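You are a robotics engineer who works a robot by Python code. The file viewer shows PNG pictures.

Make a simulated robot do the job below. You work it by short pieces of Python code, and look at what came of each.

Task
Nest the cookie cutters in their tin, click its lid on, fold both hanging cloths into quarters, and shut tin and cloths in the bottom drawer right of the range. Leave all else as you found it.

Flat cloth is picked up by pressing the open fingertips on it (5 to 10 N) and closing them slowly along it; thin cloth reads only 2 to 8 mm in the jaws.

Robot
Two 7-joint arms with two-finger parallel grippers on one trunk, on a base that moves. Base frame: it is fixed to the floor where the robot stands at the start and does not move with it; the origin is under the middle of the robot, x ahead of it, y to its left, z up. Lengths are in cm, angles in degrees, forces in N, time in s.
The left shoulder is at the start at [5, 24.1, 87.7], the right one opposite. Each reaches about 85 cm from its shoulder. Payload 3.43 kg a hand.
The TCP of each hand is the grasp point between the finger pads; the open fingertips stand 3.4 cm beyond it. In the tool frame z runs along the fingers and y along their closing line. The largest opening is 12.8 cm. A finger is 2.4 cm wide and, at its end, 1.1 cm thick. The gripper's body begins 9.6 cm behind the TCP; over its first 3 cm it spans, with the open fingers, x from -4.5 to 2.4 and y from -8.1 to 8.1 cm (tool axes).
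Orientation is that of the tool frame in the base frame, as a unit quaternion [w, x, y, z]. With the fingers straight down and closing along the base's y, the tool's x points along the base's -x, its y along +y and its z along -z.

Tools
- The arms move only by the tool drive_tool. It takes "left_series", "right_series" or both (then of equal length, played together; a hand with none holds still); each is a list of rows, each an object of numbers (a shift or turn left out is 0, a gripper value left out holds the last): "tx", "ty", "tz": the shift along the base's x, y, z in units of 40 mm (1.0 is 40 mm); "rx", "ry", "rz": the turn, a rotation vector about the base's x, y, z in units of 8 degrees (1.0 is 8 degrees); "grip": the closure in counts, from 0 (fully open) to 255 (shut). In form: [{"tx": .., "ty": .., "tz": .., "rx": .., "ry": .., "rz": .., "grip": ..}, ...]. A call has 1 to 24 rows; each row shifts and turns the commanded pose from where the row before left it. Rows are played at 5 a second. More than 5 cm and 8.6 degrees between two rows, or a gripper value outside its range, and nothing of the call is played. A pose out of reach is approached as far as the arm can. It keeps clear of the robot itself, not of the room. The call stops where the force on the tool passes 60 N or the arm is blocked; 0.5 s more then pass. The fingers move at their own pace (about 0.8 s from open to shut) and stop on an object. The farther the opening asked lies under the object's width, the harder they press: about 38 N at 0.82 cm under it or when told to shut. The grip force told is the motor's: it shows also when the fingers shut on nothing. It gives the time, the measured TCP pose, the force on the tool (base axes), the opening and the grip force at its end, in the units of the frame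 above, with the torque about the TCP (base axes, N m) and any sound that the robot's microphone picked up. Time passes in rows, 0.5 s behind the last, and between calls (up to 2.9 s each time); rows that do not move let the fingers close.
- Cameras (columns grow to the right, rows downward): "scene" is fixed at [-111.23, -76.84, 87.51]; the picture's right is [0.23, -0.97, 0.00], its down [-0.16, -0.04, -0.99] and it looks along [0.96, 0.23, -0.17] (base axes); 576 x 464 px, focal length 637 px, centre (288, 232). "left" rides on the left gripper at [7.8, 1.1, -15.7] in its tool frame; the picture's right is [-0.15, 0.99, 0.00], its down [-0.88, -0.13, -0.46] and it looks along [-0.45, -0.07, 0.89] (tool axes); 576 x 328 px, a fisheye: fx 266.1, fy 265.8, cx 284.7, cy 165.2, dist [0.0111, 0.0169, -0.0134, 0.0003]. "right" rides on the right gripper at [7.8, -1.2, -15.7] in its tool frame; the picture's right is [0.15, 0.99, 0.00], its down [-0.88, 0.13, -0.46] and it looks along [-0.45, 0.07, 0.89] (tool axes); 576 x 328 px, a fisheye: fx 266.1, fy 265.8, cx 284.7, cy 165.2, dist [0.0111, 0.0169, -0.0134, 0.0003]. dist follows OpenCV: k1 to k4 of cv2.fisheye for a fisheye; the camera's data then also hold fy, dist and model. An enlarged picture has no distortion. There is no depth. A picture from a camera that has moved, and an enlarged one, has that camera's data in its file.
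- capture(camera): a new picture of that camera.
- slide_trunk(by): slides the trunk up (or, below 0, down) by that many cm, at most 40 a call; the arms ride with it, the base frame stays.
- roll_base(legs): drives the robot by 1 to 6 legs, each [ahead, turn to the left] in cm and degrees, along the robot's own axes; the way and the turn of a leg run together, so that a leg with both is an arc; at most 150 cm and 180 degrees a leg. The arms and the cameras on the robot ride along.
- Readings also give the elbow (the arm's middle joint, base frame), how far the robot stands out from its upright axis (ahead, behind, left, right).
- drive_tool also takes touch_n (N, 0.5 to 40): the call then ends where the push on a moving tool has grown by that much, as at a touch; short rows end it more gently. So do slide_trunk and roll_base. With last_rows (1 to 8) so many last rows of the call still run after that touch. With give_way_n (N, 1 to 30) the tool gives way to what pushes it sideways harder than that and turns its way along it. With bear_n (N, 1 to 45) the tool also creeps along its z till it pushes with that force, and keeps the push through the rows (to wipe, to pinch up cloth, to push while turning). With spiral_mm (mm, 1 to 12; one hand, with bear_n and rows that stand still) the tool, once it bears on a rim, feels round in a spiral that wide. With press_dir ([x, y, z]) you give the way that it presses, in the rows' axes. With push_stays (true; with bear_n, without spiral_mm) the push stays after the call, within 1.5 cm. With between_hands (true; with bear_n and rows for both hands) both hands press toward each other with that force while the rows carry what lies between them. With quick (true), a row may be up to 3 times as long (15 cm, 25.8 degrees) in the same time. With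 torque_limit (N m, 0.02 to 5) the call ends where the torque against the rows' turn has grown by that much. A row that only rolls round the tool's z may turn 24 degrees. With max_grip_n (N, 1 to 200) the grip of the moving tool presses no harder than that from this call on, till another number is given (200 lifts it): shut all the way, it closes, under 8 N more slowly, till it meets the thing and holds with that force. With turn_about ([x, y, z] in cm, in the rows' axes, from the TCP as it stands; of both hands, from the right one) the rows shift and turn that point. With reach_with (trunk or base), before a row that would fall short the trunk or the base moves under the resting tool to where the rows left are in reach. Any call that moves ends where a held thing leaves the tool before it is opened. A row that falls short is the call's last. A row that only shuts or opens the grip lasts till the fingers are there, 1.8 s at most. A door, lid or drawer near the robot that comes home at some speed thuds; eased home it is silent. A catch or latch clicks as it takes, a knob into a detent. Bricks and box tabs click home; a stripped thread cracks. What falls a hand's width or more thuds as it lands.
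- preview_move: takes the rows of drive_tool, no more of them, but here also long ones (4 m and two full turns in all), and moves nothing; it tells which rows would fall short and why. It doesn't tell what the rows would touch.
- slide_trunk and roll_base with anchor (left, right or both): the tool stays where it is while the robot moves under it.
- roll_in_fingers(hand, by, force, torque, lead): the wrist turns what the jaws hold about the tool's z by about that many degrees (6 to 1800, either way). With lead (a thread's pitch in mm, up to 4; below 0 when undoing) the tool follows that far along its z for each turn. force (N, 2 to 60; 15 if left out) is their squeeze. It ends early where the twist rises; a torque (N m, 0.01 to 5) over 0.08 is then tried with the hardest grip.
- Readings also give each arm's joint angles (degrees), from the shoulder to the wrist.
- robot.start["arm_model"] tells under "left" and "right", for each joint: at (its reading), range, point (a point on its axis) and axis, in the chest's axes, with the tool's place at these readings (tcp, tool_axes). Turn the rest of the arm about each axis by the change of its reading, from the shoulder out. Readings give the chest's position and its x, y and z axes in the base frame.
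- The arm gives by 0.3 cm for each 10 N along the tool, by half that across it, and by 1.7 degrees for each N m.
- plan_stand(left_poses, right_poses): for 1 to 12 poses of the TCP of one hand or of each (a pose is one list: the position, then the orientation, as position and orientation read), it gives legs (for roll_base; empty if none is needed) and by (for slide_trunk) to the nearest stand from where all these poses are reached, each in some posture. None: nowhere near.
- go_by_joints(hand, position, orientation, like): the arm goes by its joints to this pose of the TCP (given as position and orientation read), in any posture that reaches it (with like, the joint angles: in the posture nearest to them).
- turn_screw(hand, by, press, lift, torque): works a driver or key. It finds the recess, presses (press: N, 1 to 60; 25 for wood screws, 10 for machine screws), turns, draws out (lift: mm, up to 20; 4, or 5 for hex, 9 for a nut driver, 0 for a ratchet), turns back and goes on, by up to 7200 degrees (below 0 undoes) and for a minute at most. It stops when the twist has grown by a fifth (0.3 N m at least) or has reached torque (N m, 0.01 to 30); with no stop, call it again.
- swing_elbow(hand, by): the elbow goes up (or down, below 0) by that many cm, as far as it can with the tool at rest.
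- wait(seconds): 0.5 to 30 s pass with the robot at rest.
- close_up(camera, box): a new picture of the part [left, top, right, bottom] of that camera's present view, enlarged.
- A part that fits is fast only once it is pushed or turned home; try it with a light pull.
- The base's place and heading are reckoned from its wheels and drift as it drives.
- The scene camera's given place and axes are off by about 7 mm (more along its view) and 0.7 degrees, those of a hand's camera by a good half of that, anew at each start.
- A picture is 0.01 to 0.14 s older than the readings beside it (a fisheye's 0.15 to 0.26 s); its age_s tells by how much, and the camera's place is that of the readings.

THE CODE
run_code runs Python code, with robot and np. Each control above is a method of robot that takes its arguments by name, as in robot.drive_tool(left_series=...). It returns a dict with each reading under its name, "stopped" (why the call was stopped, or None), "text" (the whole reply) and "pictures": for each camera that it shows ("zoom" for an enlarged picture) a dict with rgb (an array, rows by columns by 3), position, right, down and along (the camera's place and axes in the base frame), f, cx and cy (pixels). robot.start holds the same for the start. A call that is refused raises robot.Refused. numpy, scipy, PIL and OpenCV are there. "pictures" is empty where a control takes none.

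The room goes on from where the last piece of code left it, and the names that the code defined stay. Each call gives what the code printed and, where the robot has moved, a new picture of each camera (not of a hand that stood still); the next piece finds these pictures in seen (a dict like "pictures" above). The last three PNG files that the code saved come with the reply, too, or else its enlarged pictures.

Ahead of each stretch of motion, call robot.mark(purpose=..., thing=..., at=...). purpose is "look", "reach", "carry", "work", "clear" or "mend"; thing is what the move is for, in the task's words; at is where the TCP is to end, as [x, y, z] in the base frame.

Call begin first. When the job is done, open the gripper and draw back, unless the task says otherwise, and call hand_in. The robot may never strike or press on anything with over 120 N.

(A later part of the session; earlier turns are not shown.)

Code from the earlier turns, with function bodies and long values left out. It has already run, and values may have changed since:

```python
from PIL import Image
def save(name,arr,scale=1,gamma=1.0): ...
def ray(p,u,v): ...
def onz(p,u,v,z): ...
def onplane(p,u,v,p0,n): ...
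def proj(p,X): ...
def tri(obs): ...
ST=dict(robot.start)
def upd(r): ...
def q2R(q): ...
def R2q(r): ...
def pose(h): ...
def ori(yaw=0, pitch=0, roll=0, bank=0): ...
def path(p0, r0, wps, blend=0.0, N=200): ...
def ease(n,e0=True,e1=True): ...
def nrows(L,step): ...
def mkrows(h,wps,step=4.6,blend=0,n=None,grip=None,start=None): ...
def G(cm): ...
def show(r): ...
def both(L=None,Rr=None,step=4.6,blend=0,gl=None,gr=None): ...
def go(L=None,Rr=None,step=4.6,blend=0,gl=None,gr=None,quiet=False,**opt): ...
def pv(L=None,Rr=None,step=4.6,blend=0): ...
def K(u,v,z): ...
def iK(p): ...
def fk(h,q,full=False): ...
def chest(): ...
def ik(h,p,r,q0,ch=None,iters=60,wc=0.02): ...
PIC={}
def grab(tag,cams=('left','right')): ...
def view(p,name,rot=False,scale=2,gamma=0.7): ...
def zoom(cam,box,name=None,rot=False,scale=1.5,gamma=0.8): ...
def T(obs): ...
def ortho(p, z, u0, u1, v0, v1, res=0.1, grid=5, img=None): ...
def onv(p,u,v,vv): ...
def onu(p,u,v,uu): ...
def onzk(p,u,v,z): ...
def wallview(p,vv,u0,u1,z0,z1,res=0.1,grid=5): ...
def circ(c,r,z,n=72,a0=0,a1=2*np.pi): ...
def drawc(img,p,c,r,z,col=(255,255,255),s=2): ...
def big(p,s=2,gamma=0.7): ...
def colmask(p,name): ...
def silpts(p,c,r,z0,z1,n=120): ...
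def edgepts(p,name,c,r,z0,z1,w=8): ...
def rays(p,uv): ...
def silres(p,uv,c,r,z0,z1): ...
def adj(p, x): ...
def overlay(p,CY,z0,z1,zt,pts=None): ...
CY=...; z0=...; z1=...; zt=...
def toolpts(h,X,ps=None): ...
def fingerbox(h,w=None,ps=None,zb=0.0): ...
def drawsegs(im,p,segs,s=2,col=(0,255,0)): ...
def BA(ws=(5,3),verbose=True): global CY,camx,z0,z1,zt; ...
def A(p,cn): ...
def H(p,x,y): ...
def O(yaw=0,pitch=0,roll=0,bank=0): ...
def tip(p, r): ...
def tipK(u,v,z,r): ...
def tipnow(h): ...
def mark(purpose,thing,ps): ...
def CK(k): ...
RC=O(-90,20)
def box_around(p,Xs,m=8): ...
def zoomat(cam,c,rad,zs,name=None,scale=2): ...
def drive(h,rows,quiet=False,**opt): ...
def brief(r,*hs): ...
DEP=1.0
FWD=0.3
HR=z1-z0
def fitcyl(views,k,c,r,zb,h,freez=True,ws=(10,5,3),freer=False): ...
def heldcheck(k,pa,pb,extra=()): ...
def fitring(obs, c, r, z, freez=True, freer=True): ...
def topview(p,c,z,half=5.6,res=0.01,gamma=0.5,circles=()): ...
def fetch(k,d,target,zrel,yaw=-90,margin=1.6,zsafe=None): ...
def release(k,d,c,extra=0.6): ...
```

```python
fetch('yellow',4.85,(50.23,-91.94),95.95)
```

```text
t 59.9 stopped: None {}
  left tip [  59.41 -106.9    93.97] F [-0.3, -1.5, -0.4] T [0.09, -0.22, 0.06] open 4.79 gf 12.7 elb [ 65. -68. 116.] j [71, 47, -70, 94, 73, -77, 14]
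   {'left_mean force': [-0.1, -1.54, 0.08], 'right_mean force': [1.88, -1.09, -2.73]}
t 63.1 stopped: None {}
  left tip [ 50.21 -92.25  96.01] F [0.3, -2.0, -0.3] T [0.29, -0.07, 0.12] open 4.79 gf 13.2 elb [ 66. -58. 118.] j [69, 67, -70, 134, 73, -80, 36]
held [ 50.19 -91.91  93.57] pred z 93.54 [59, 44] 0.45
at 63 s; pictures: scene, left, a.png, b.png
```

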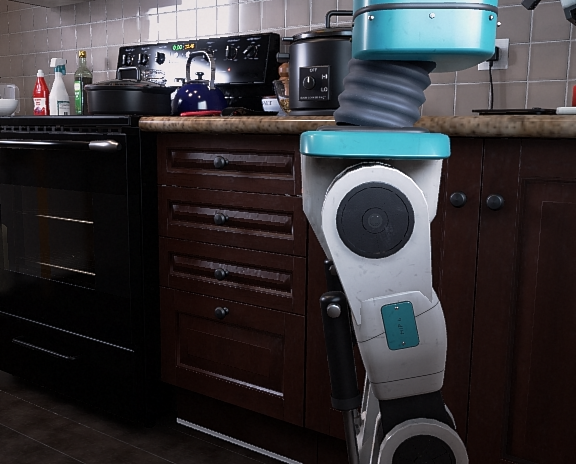

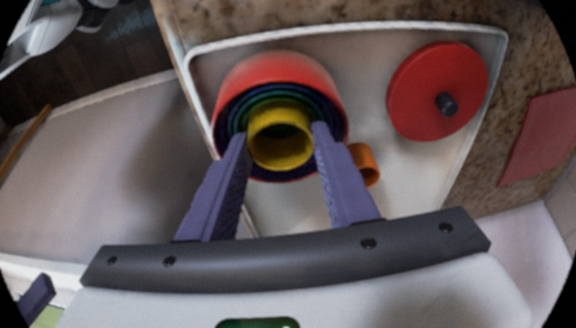

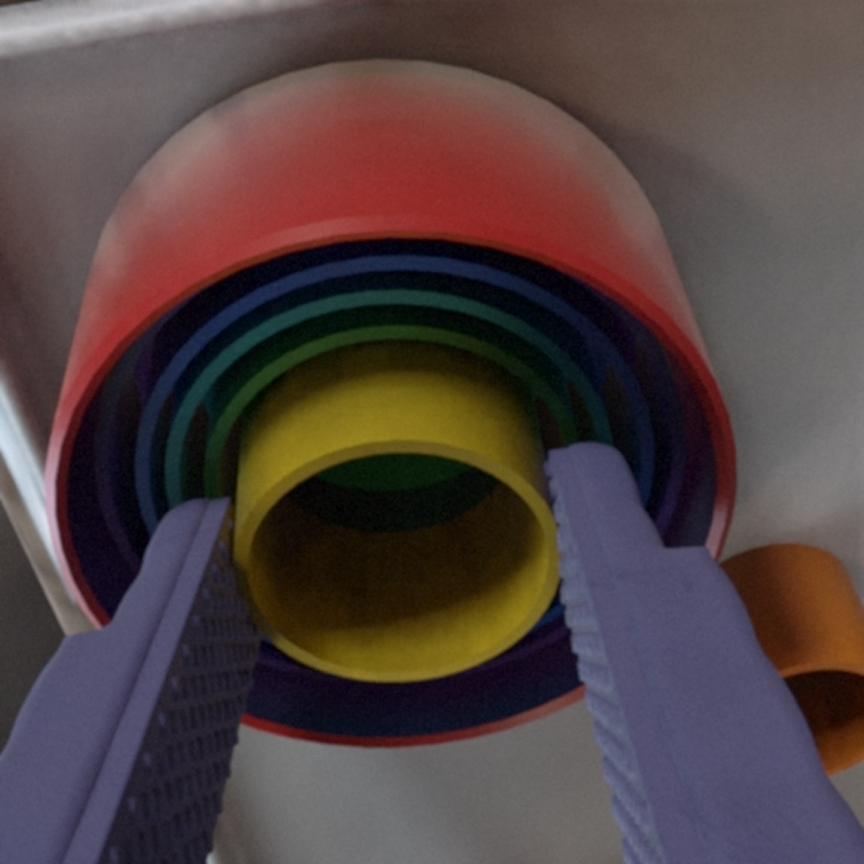

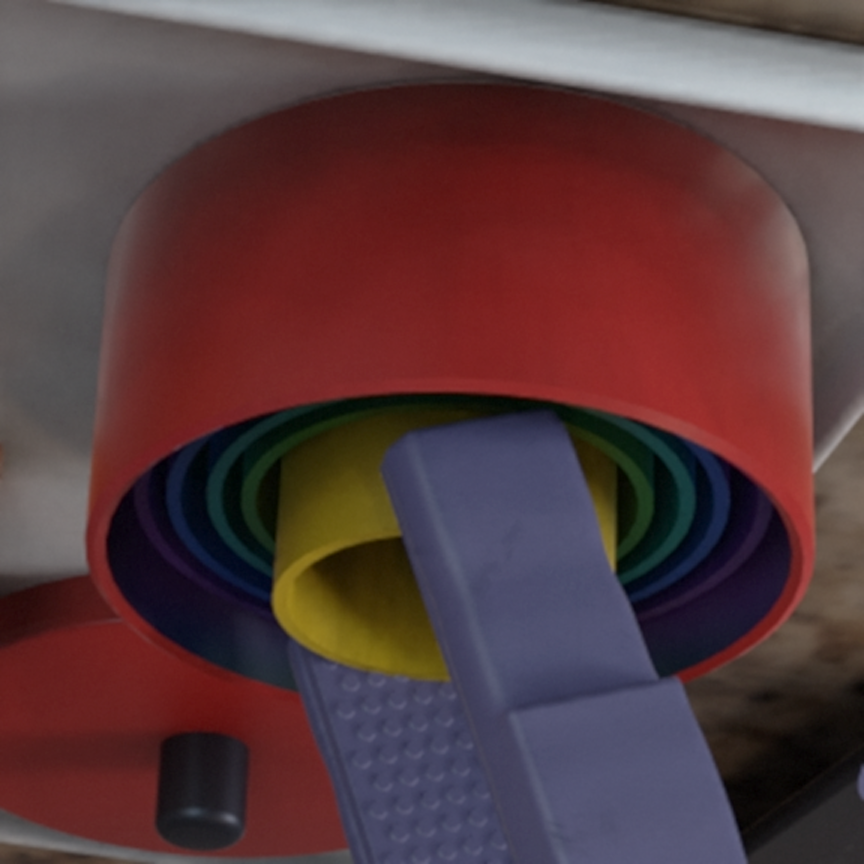

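```python
pa=release('yellow',4.8,(50.2,-91.95),0.55)
```

```text
t 64.1 stopped: None {}
  left tip [ 50.21 -92.26  95.99] F [0.2, -2.0, -0.2] T [0.28, -0.08, 0.12] open 5.29 gf 0.1 elb [ 66. -58. 118.] j [69, 67, -70, 134, 73, -80, 36]
   {'left_mean force': [0.22, -2.02, -0.27], 'right_mean force': [1.79, 0.29, -0.55]}
at 64 s; pictures: scene, left, a.png
```

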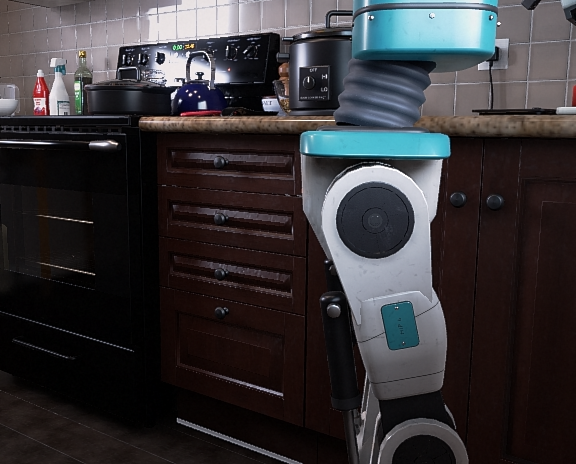

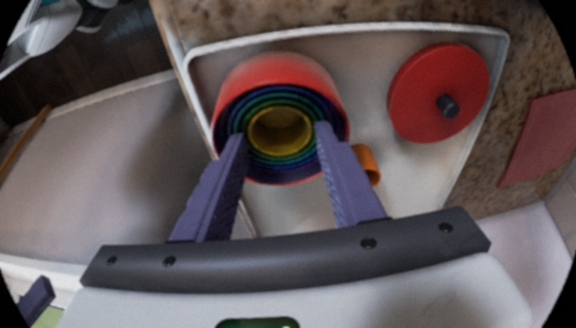

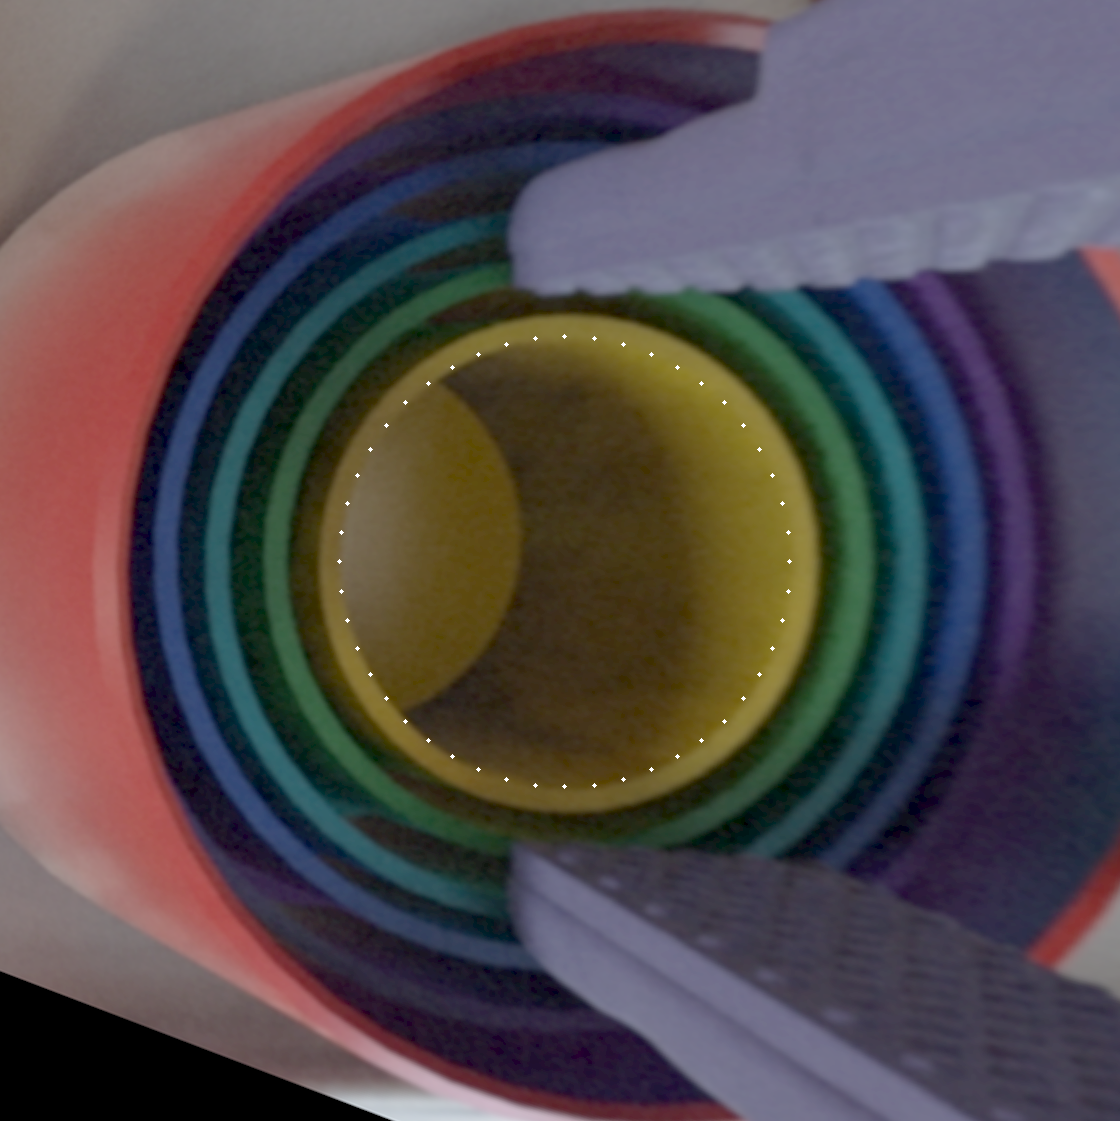

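```python
fetch('orange',3.72,(50.22,-91.94),95.95)
```

```text
t 67.7 stopped: None {}
  left tip [  57.58 -100.07   94.  ] F [-0.4, -0.8, -0.2] T [-0.02, -0.13, 0.12] open 3.71 gf 13.7 elb [ 66. -62. 117.] j [69, 59, -70, 111, 73, -76, 20]
   {'left_mean force': [-0.75, -1.88, -0.08], 'right_mean force': [1.79, 0.28, -0.56]}
t 70.4 stopped: None {}
  left tip [ 50.25 -92.2   95.94] F [-1.5, -1.0, 0.8] T [0.21, -0.31, 0.3] open 3.71 gf 13.5 elb [ 66. -58. 118.] j [68, 67, -69, 134, 73, -80, 35]
held [ 50.21 -91.96  93.49] pred z 93.47 [63, 32] 1.09
at 70 s; pictures: scene, left, a.png, b.png
```

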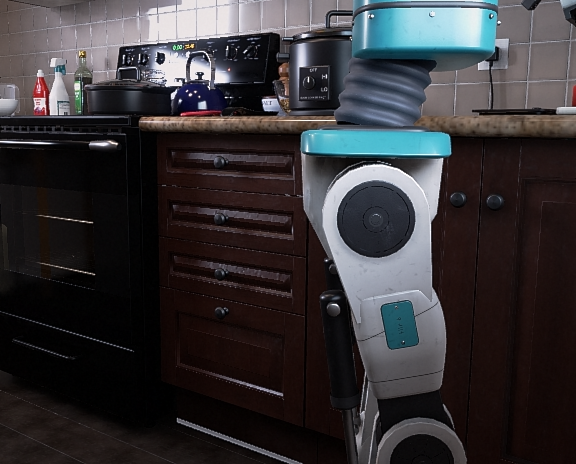

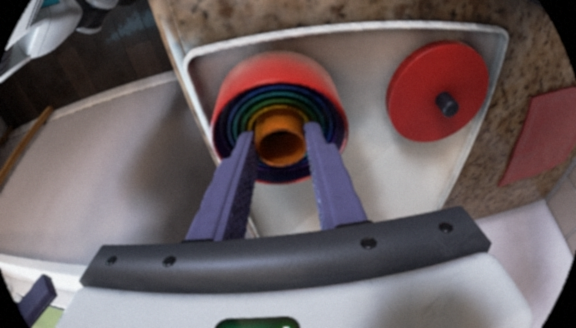

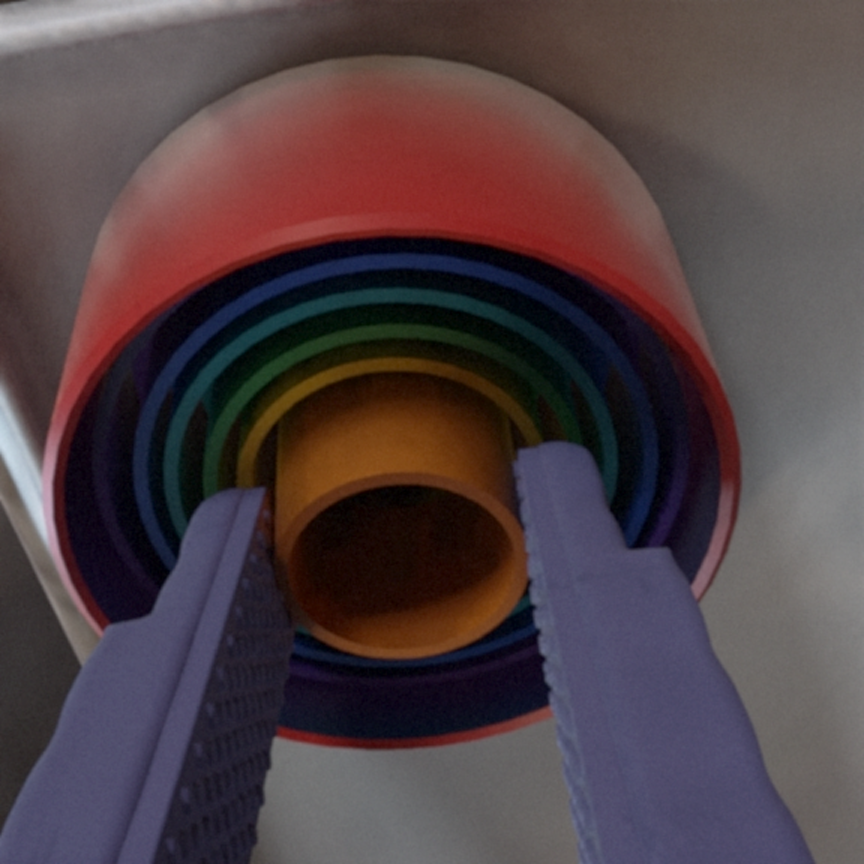

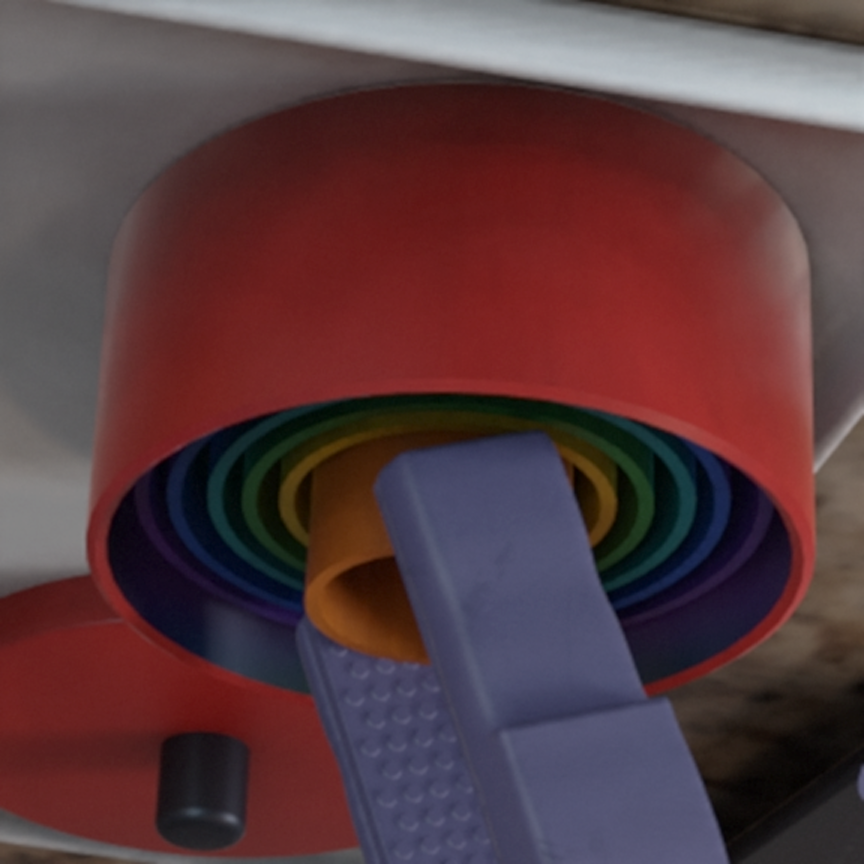

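```python
pa=release('orange',3.71,(50.22,-91.97),0.55)
```

```text
t 71.2 stopped: None {}
  left tip [ 50.24 -92.21  95.93] F [-1.6, -1.0, 1.3] T [0.22, -0.33, 0.31] open 4.21 gf 0.0 elb [ 66. -58. 118.] j [68, 67, -69, 134, 73, -80, 35]
   {'left_mean force': [-1.56, -0.99, 1.25], 'right_mean force': [1.92, 1.09, -0.43]}
at 71 s; pictures: scene, left, a.png
```

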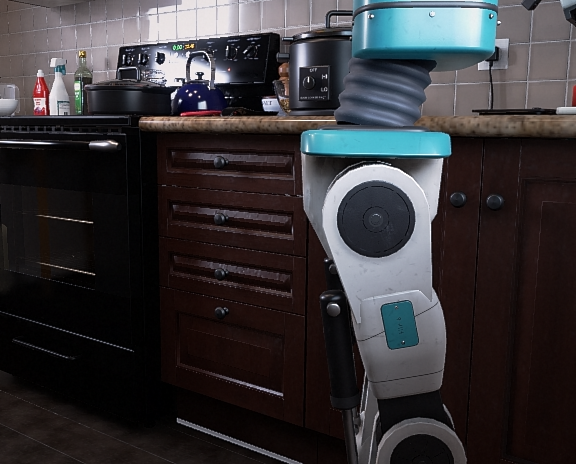

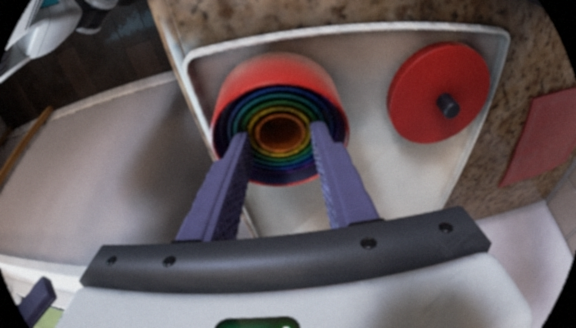

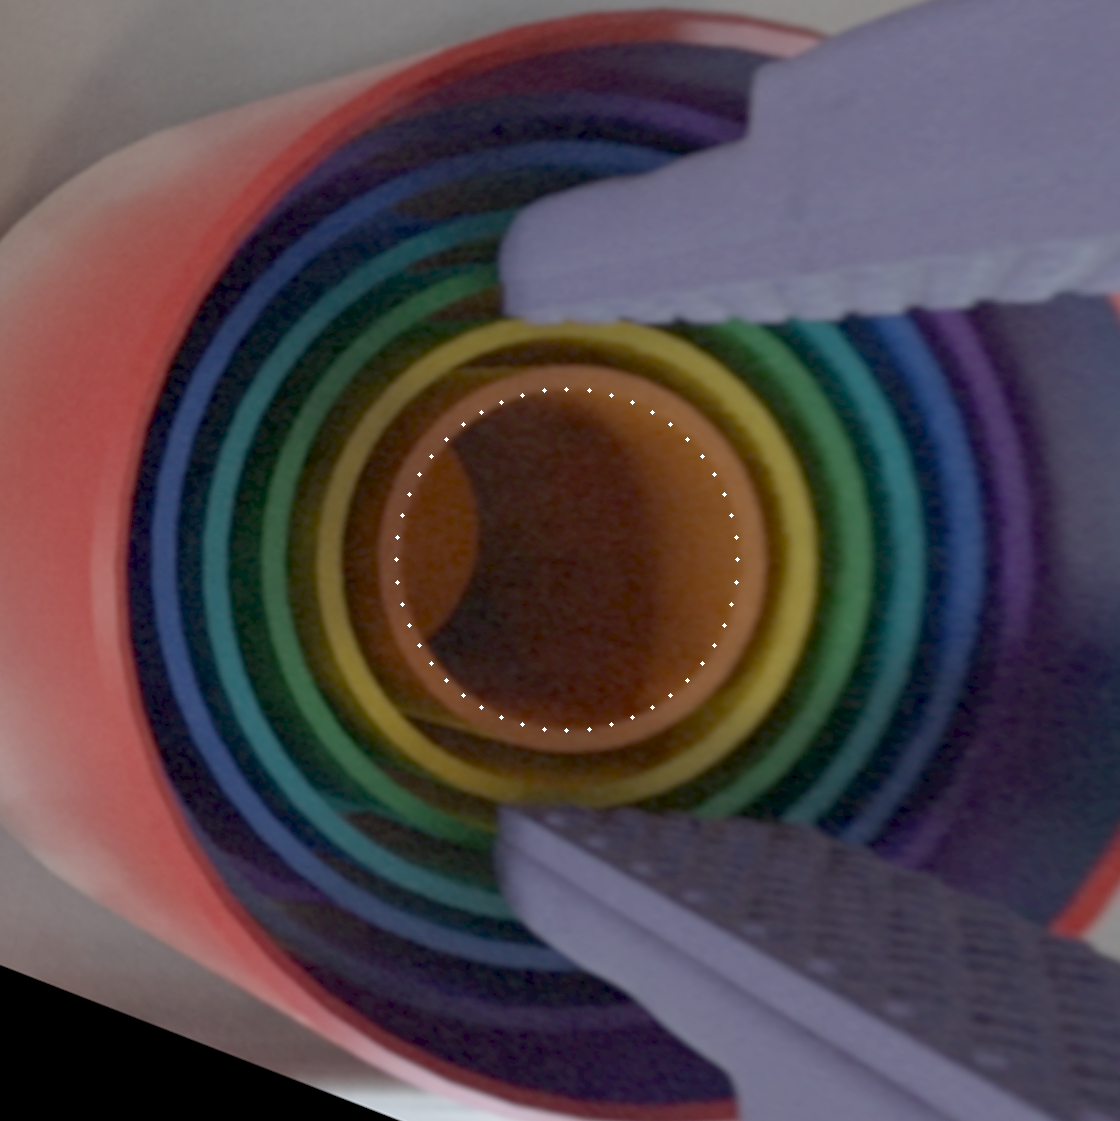

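```python
k='pink';d=2.62
u,v=CK(k)+np.array([0,-FWD]); t=tipnow('left'); g=tipK(u,v,z1-DEP,RC)
mark('reach','pink cookie cutter',g)
w=[tipK(t[0],t[1],99.3,RC),tipK(u,v+3,98.3,RC),tipK(u,v+0.5,z1+0.6,RC)]
rows=mkrows('left',w,step=3.6,blend=2.0)+mkrows('left',[g],step=1.0,start=w[-1])+[{'tx':0},{'grip':255}]
r=drive('left',rows,max_grip_n=15)
if abs(ST['left_opening']-d)<0.35:
    tu,tv=50.24,-91.96-FWD-0.03; HOV=zt+1.0+HR-DEP
    e=tipK(tu,tv,95.95,RC); mark('carry','pink cookie cutter',e)
    w=[tipK(u,v+0.8,z1+1.5,RC),tipK(u-2,v+9,HOV+0.6,RC),tipK(tu,tv,HOV+0.8,RC),tipK(tu,tv,98.3,RC)]
    rows=mkrows('left',w,step=3.4,blend=2.0)+[{'tx':0}]+mkrows('left',[e],step=0.9,start=w[-1])
    r=drive('left',rows)
    pa=zoomat('left',CY['red'],5.6,(z0,zt+1.5),'a.png',1.5); pb=zoomat('right',CY['red'],5.6,(z0,zt+1.5),'b.png',1.5)
```

```text
t 75.4 stopped: None {}
  left tip [  57.63 -115.63   93.97] F [0.8, -1.2, 0.8] T [0.09, -0.12, -0.04] open 2.63 gf 13.8 elb [ 61. -77. 116.] j [75, 30, -71, 73, 71, -77, 10]
   {'left_mean force': [1.15, -1.6, 0.1], 'right_mean force': [1.61, 1.23, 0.11]}
t 78.8 stopped: None {}
  left tip [ 50.21 -92.26  95.93] F [-0.9, 0.1, 2.1] T [-0.14, -0.34, 0.15] open 2.63 gf 13.7 elb [ 66. -58. 118.] j [68, 67, -68, 134, 73, -80, 35]
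at 79 s; pictures: scene, left, a.png, b.png
```

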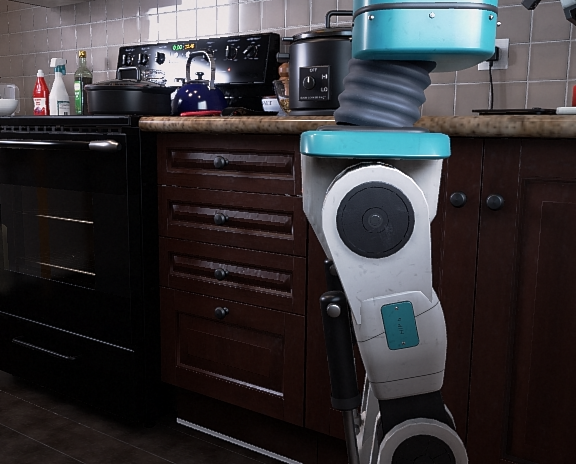

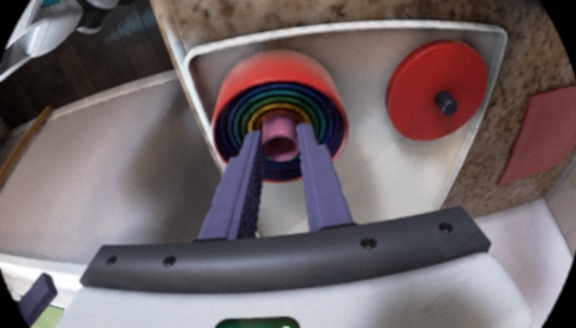

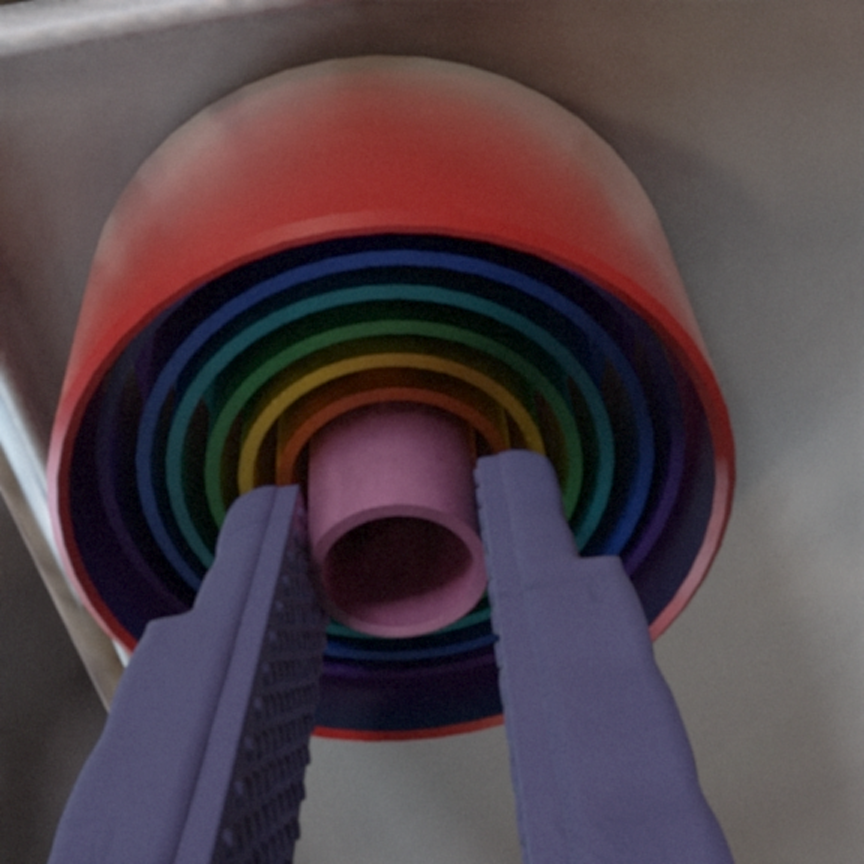

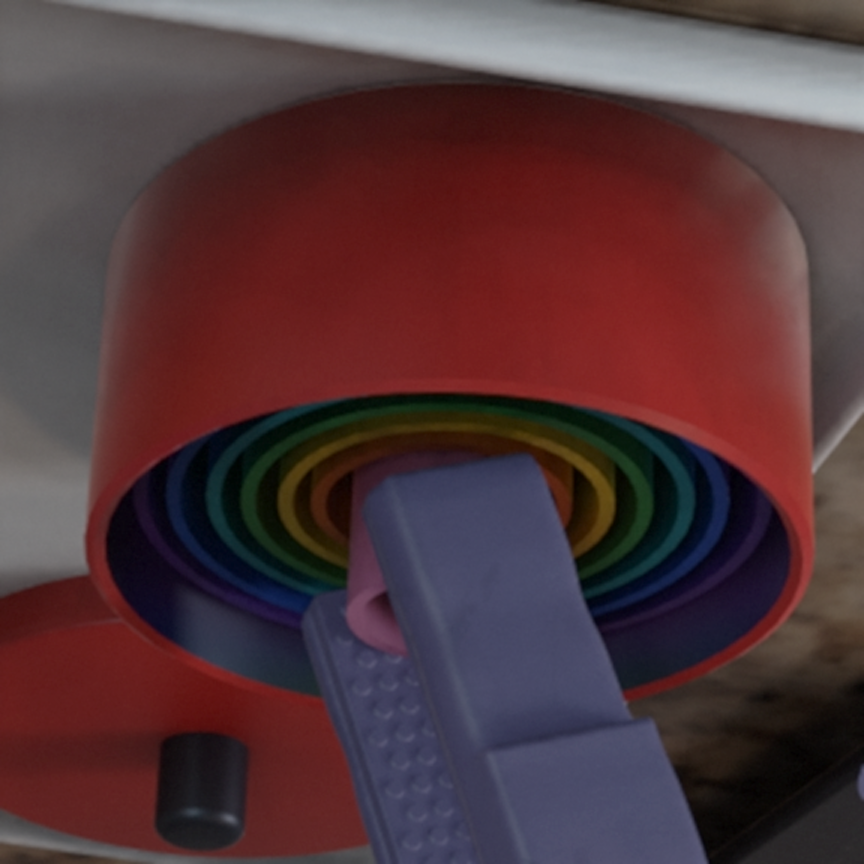

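```python
pa=release('pink',2.63,(50.22,-91.98),0.7)
PIC['9a']=zoomat('left',K(65.5,-92.3,0),6.3,(z0,95),'b.png')
PIC['9b']=zoomat('right',K(65.5,-92.3,0),6.3,(z0,95),'c.png')
```

```text
t 79.6 stopped: None {}
  left tip [ 50.21 -92.25  95.93] F [-1.2, 0.0, 1.6] T [-0.07, -0.34, 0.17] open 3.31 gf 0.0 elb [ 66. -58. 118.] j [68, 67, -68, 134, 73, -80, 35]
   {'left_mean force': [-1.09, 0.17, 1.77], 'right_mean force': [2.84, 0.34, 0.28]}
at 80 s; pictures: scene, left, a.png, b.png, c.png
```

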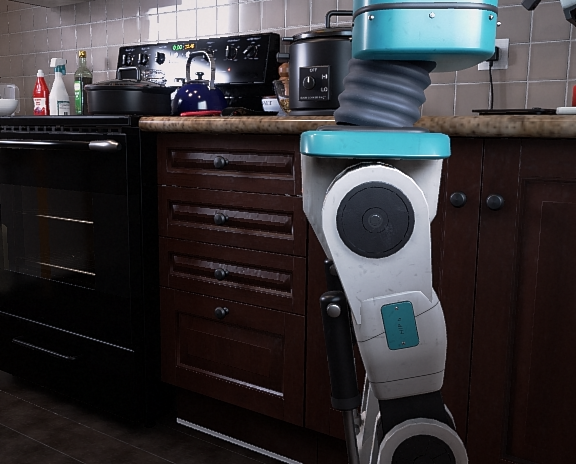

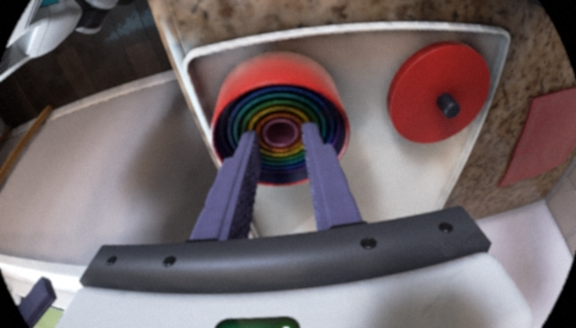

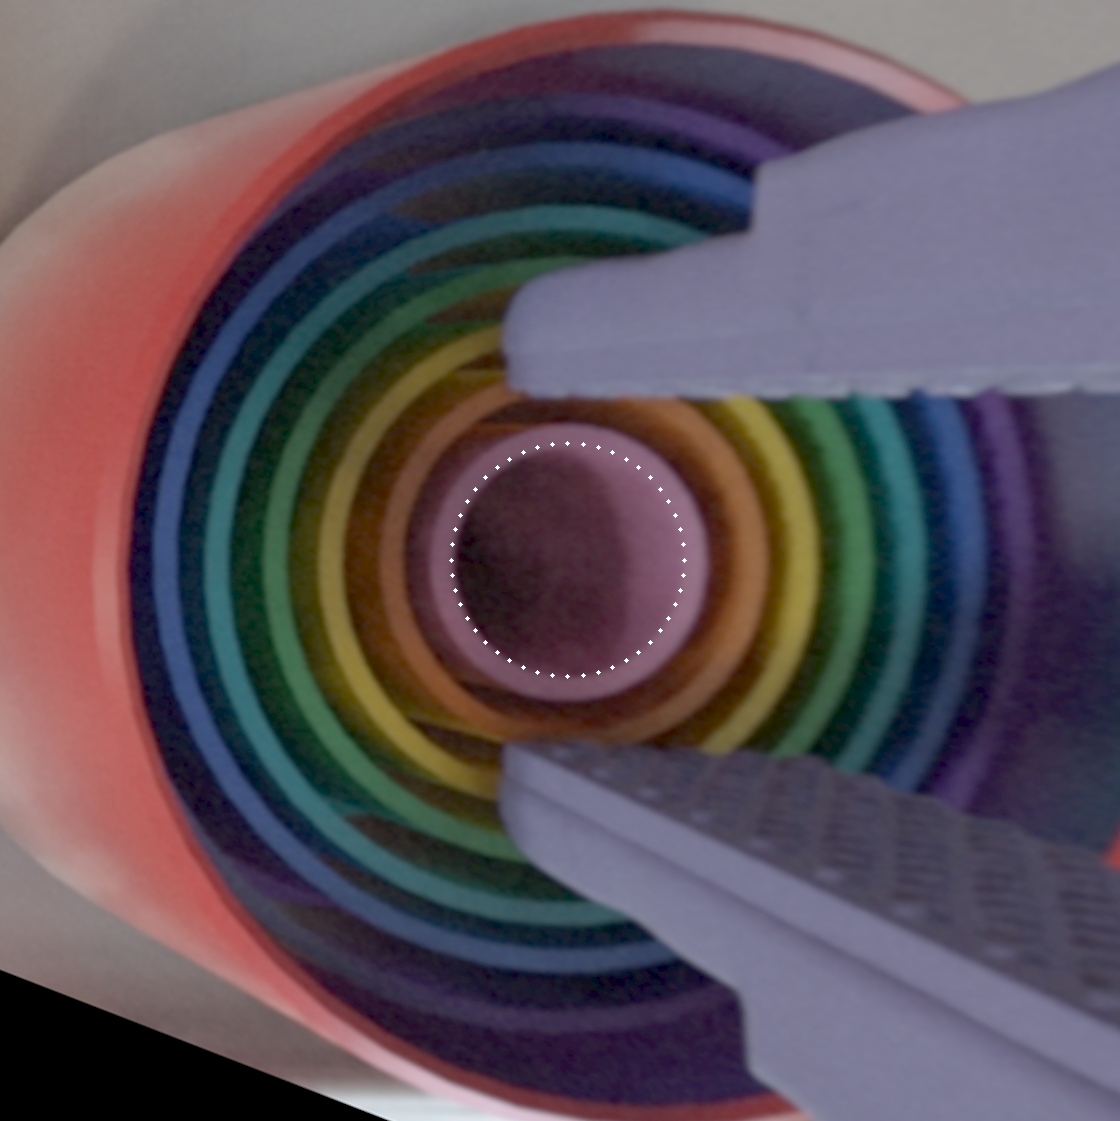

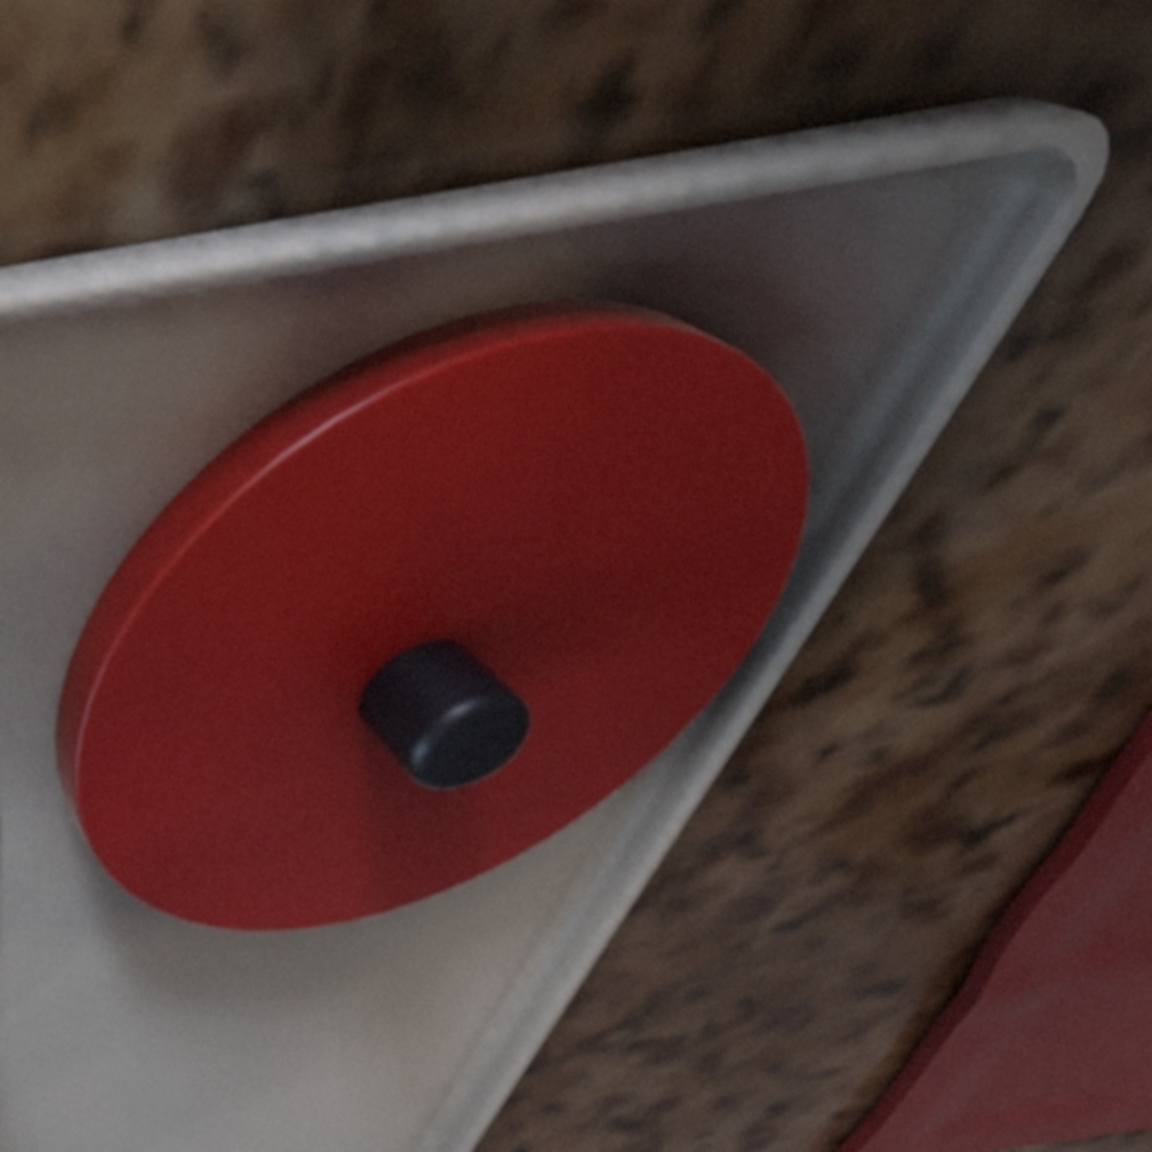

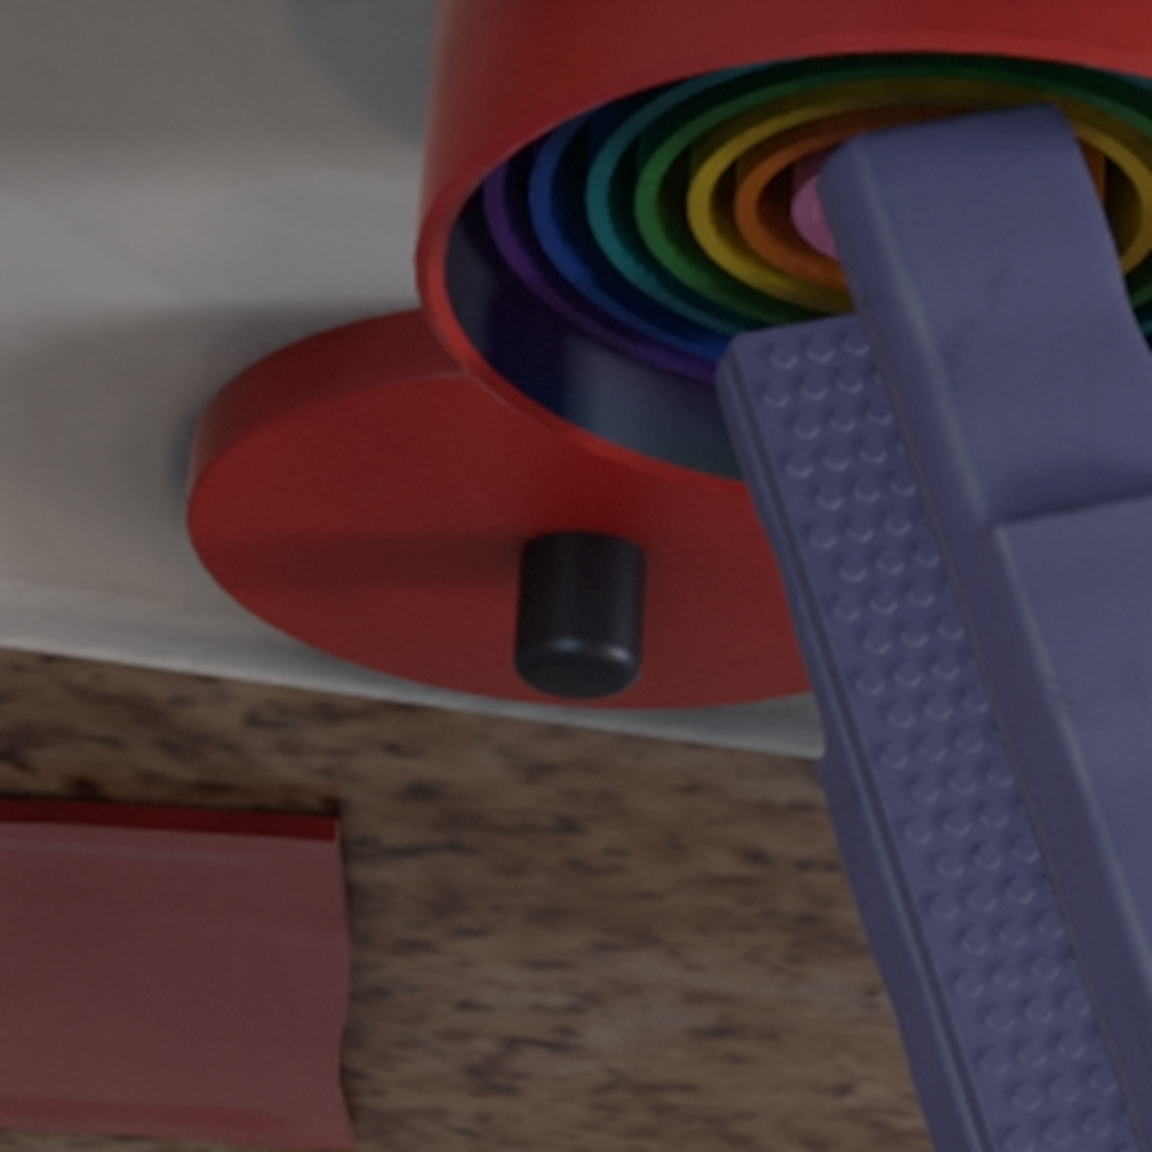

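```python
va,vb=A(PIC['9a'],'L'),A(PIC['9b'],'R')
print('knob top',T([H(va,472,742),H(vb,577,670)]))
la=[(250,930),(150,905),(85,825),(450,887),(650,762),(780,590),(808,480),(760,375),(560,322),(320,427),(130,620),(80,750)]
lb=[(189,515),(230,600),(330,655),(480,697),(700,707),(810,692),(430,377),(260,425)]
xl=fitring([(va,la),(vb,lb)],K(65.6,-92.6,0),5.5,92.6)
xl1=fitring([(va,la)],K(65.6,-92.6,0),5.5,92.6)
for p,nm in((va,'a.png'),(vb,'b.png')):
    im=big(p); drawc(im,p,xl,xl[3],xl[2]); drawc(im,p,xl,xl[3],z0,(0,255,255)); drawc(im,p,xl,0.9,xl[2],(0,255,0)); drawc(im,p,xl,0.9,xl[2]+1.8,(0,255,0)); Image.fromarray(im).save(nm)
```

```text
knob top (array([ 65.87, -92.65,  94.32]), [0.01, 0.01])
[ 65.85 -92.64  92.57] d 11.23 res [ 0.    0.01 -0.01 -0.03  0.04 -0.02 -0.   -0.04  0.14  0.07  0.01 -0.01 -0.03  0.08  0.04  0.05 -0.06 -0.07 -0.01 -0.01 -0.    0.03]
[ 65.56 -92.34  92.94] d 11.02 res [ 0.01  0.01 -0.01 -0.01  0.05 -0.01 -0.01 -0.06  0.11  0.04 -0.01 -0.02  0.02  0.  ]
at 80 s; pictures: a.png, b.png
```

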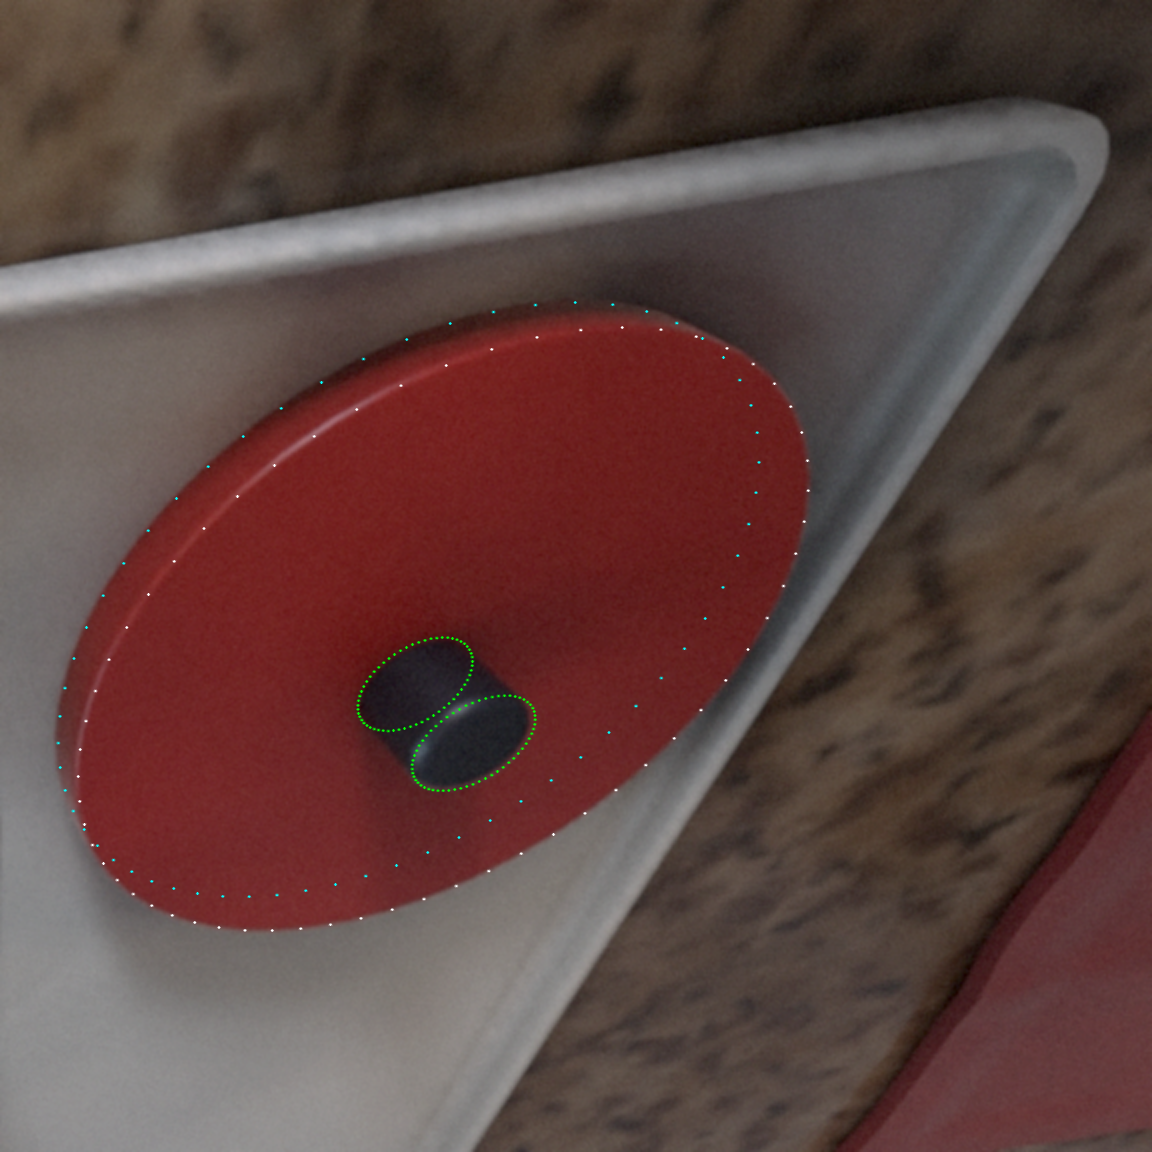

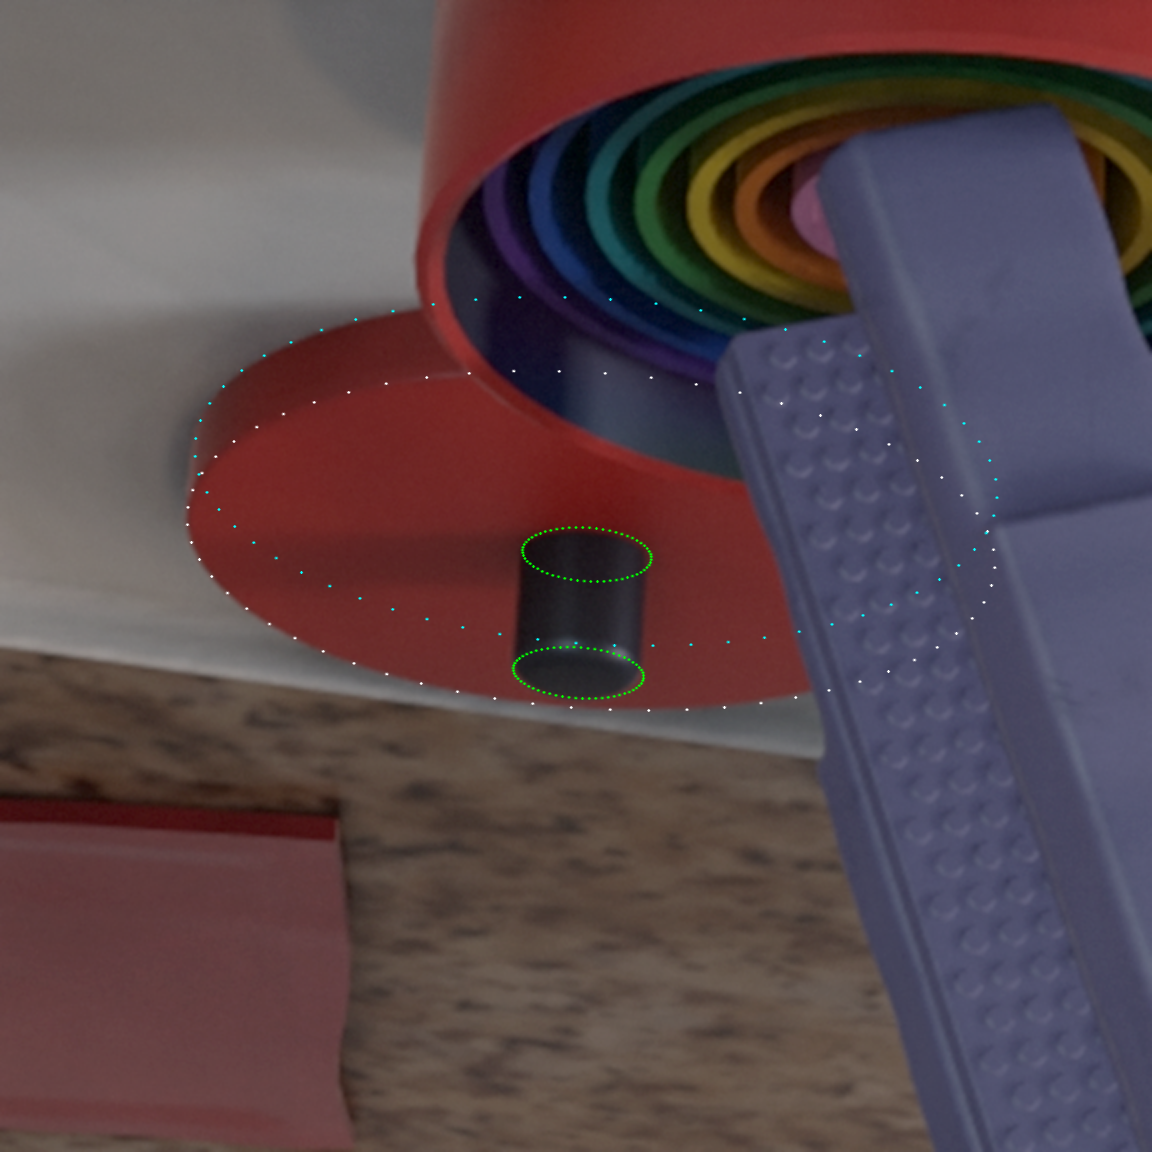

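```python
RV=O(-90,0); t=tipnow('left')
g=tipK(65.86,-92.65,92.75,RV); mark('reach','lid',g)
w=[tipK(t[0],t[1],99.3,RC),tipK(65.86,-92.65,98.5,RV),tipK(65.86,-92.65,95.0,RV)]
rows=mkrows('left',w,step=3.6,blend=2.0)+mkrows('left',[g],step=1.0,start=w[-1])+[{'tx':0},{'grip':255}]
r=drive('left',rows,max_grip_n=38)
if 1.3<ST['left_opening']<2.0:
    t=tipnow('left')
    e=tipK(50.22,-91.92,98.3,RV); mark('carry','lid',tipK(50.22,-91.92,96.7,RV))
    w=[tipK(t[0],t[1],100,RV),tipK(50.22,-91.92,100,RV),e]
    r=drive('left',mkrows('left',w,step=3.0,blend=1.8))
    PIC['10a']=zoomat('left',CY['red'],6.2,(z0,zt+2.5),'a.png'); PIC['10b']=zoomat('right',CY['red'],6.2,(z0,zt+2.5),'b.png')
```

```text
t 82.8 stopped: None {}
  left tip [ 65.85 -92.64  92.84] F [-0.9, -2.1, 2.4] T [0.5, -0.34, 0.1] open 1.62 gf 37.2 elb [ 66. -63. 118.] j [72, 58, -71, 94, 80, -94, 4]
   {'left_mean force': [-0.18, -2.12, 1.61], 'right_mean force': [1.92, -0.92, -0.98]}
t 85.3 stopped: None {}
  left tip [ 50.23 -91.87  98.26] F [0.1, -2.6, 0.4] T [0.21, 0.03, 0.09] open 1.62 gf 38.1 elb [ 65. -67. 119.] j [77, 50, -69, 117, 88, -103, 35]
at 85 s; pictures: scene, left, a.png, b.png
```

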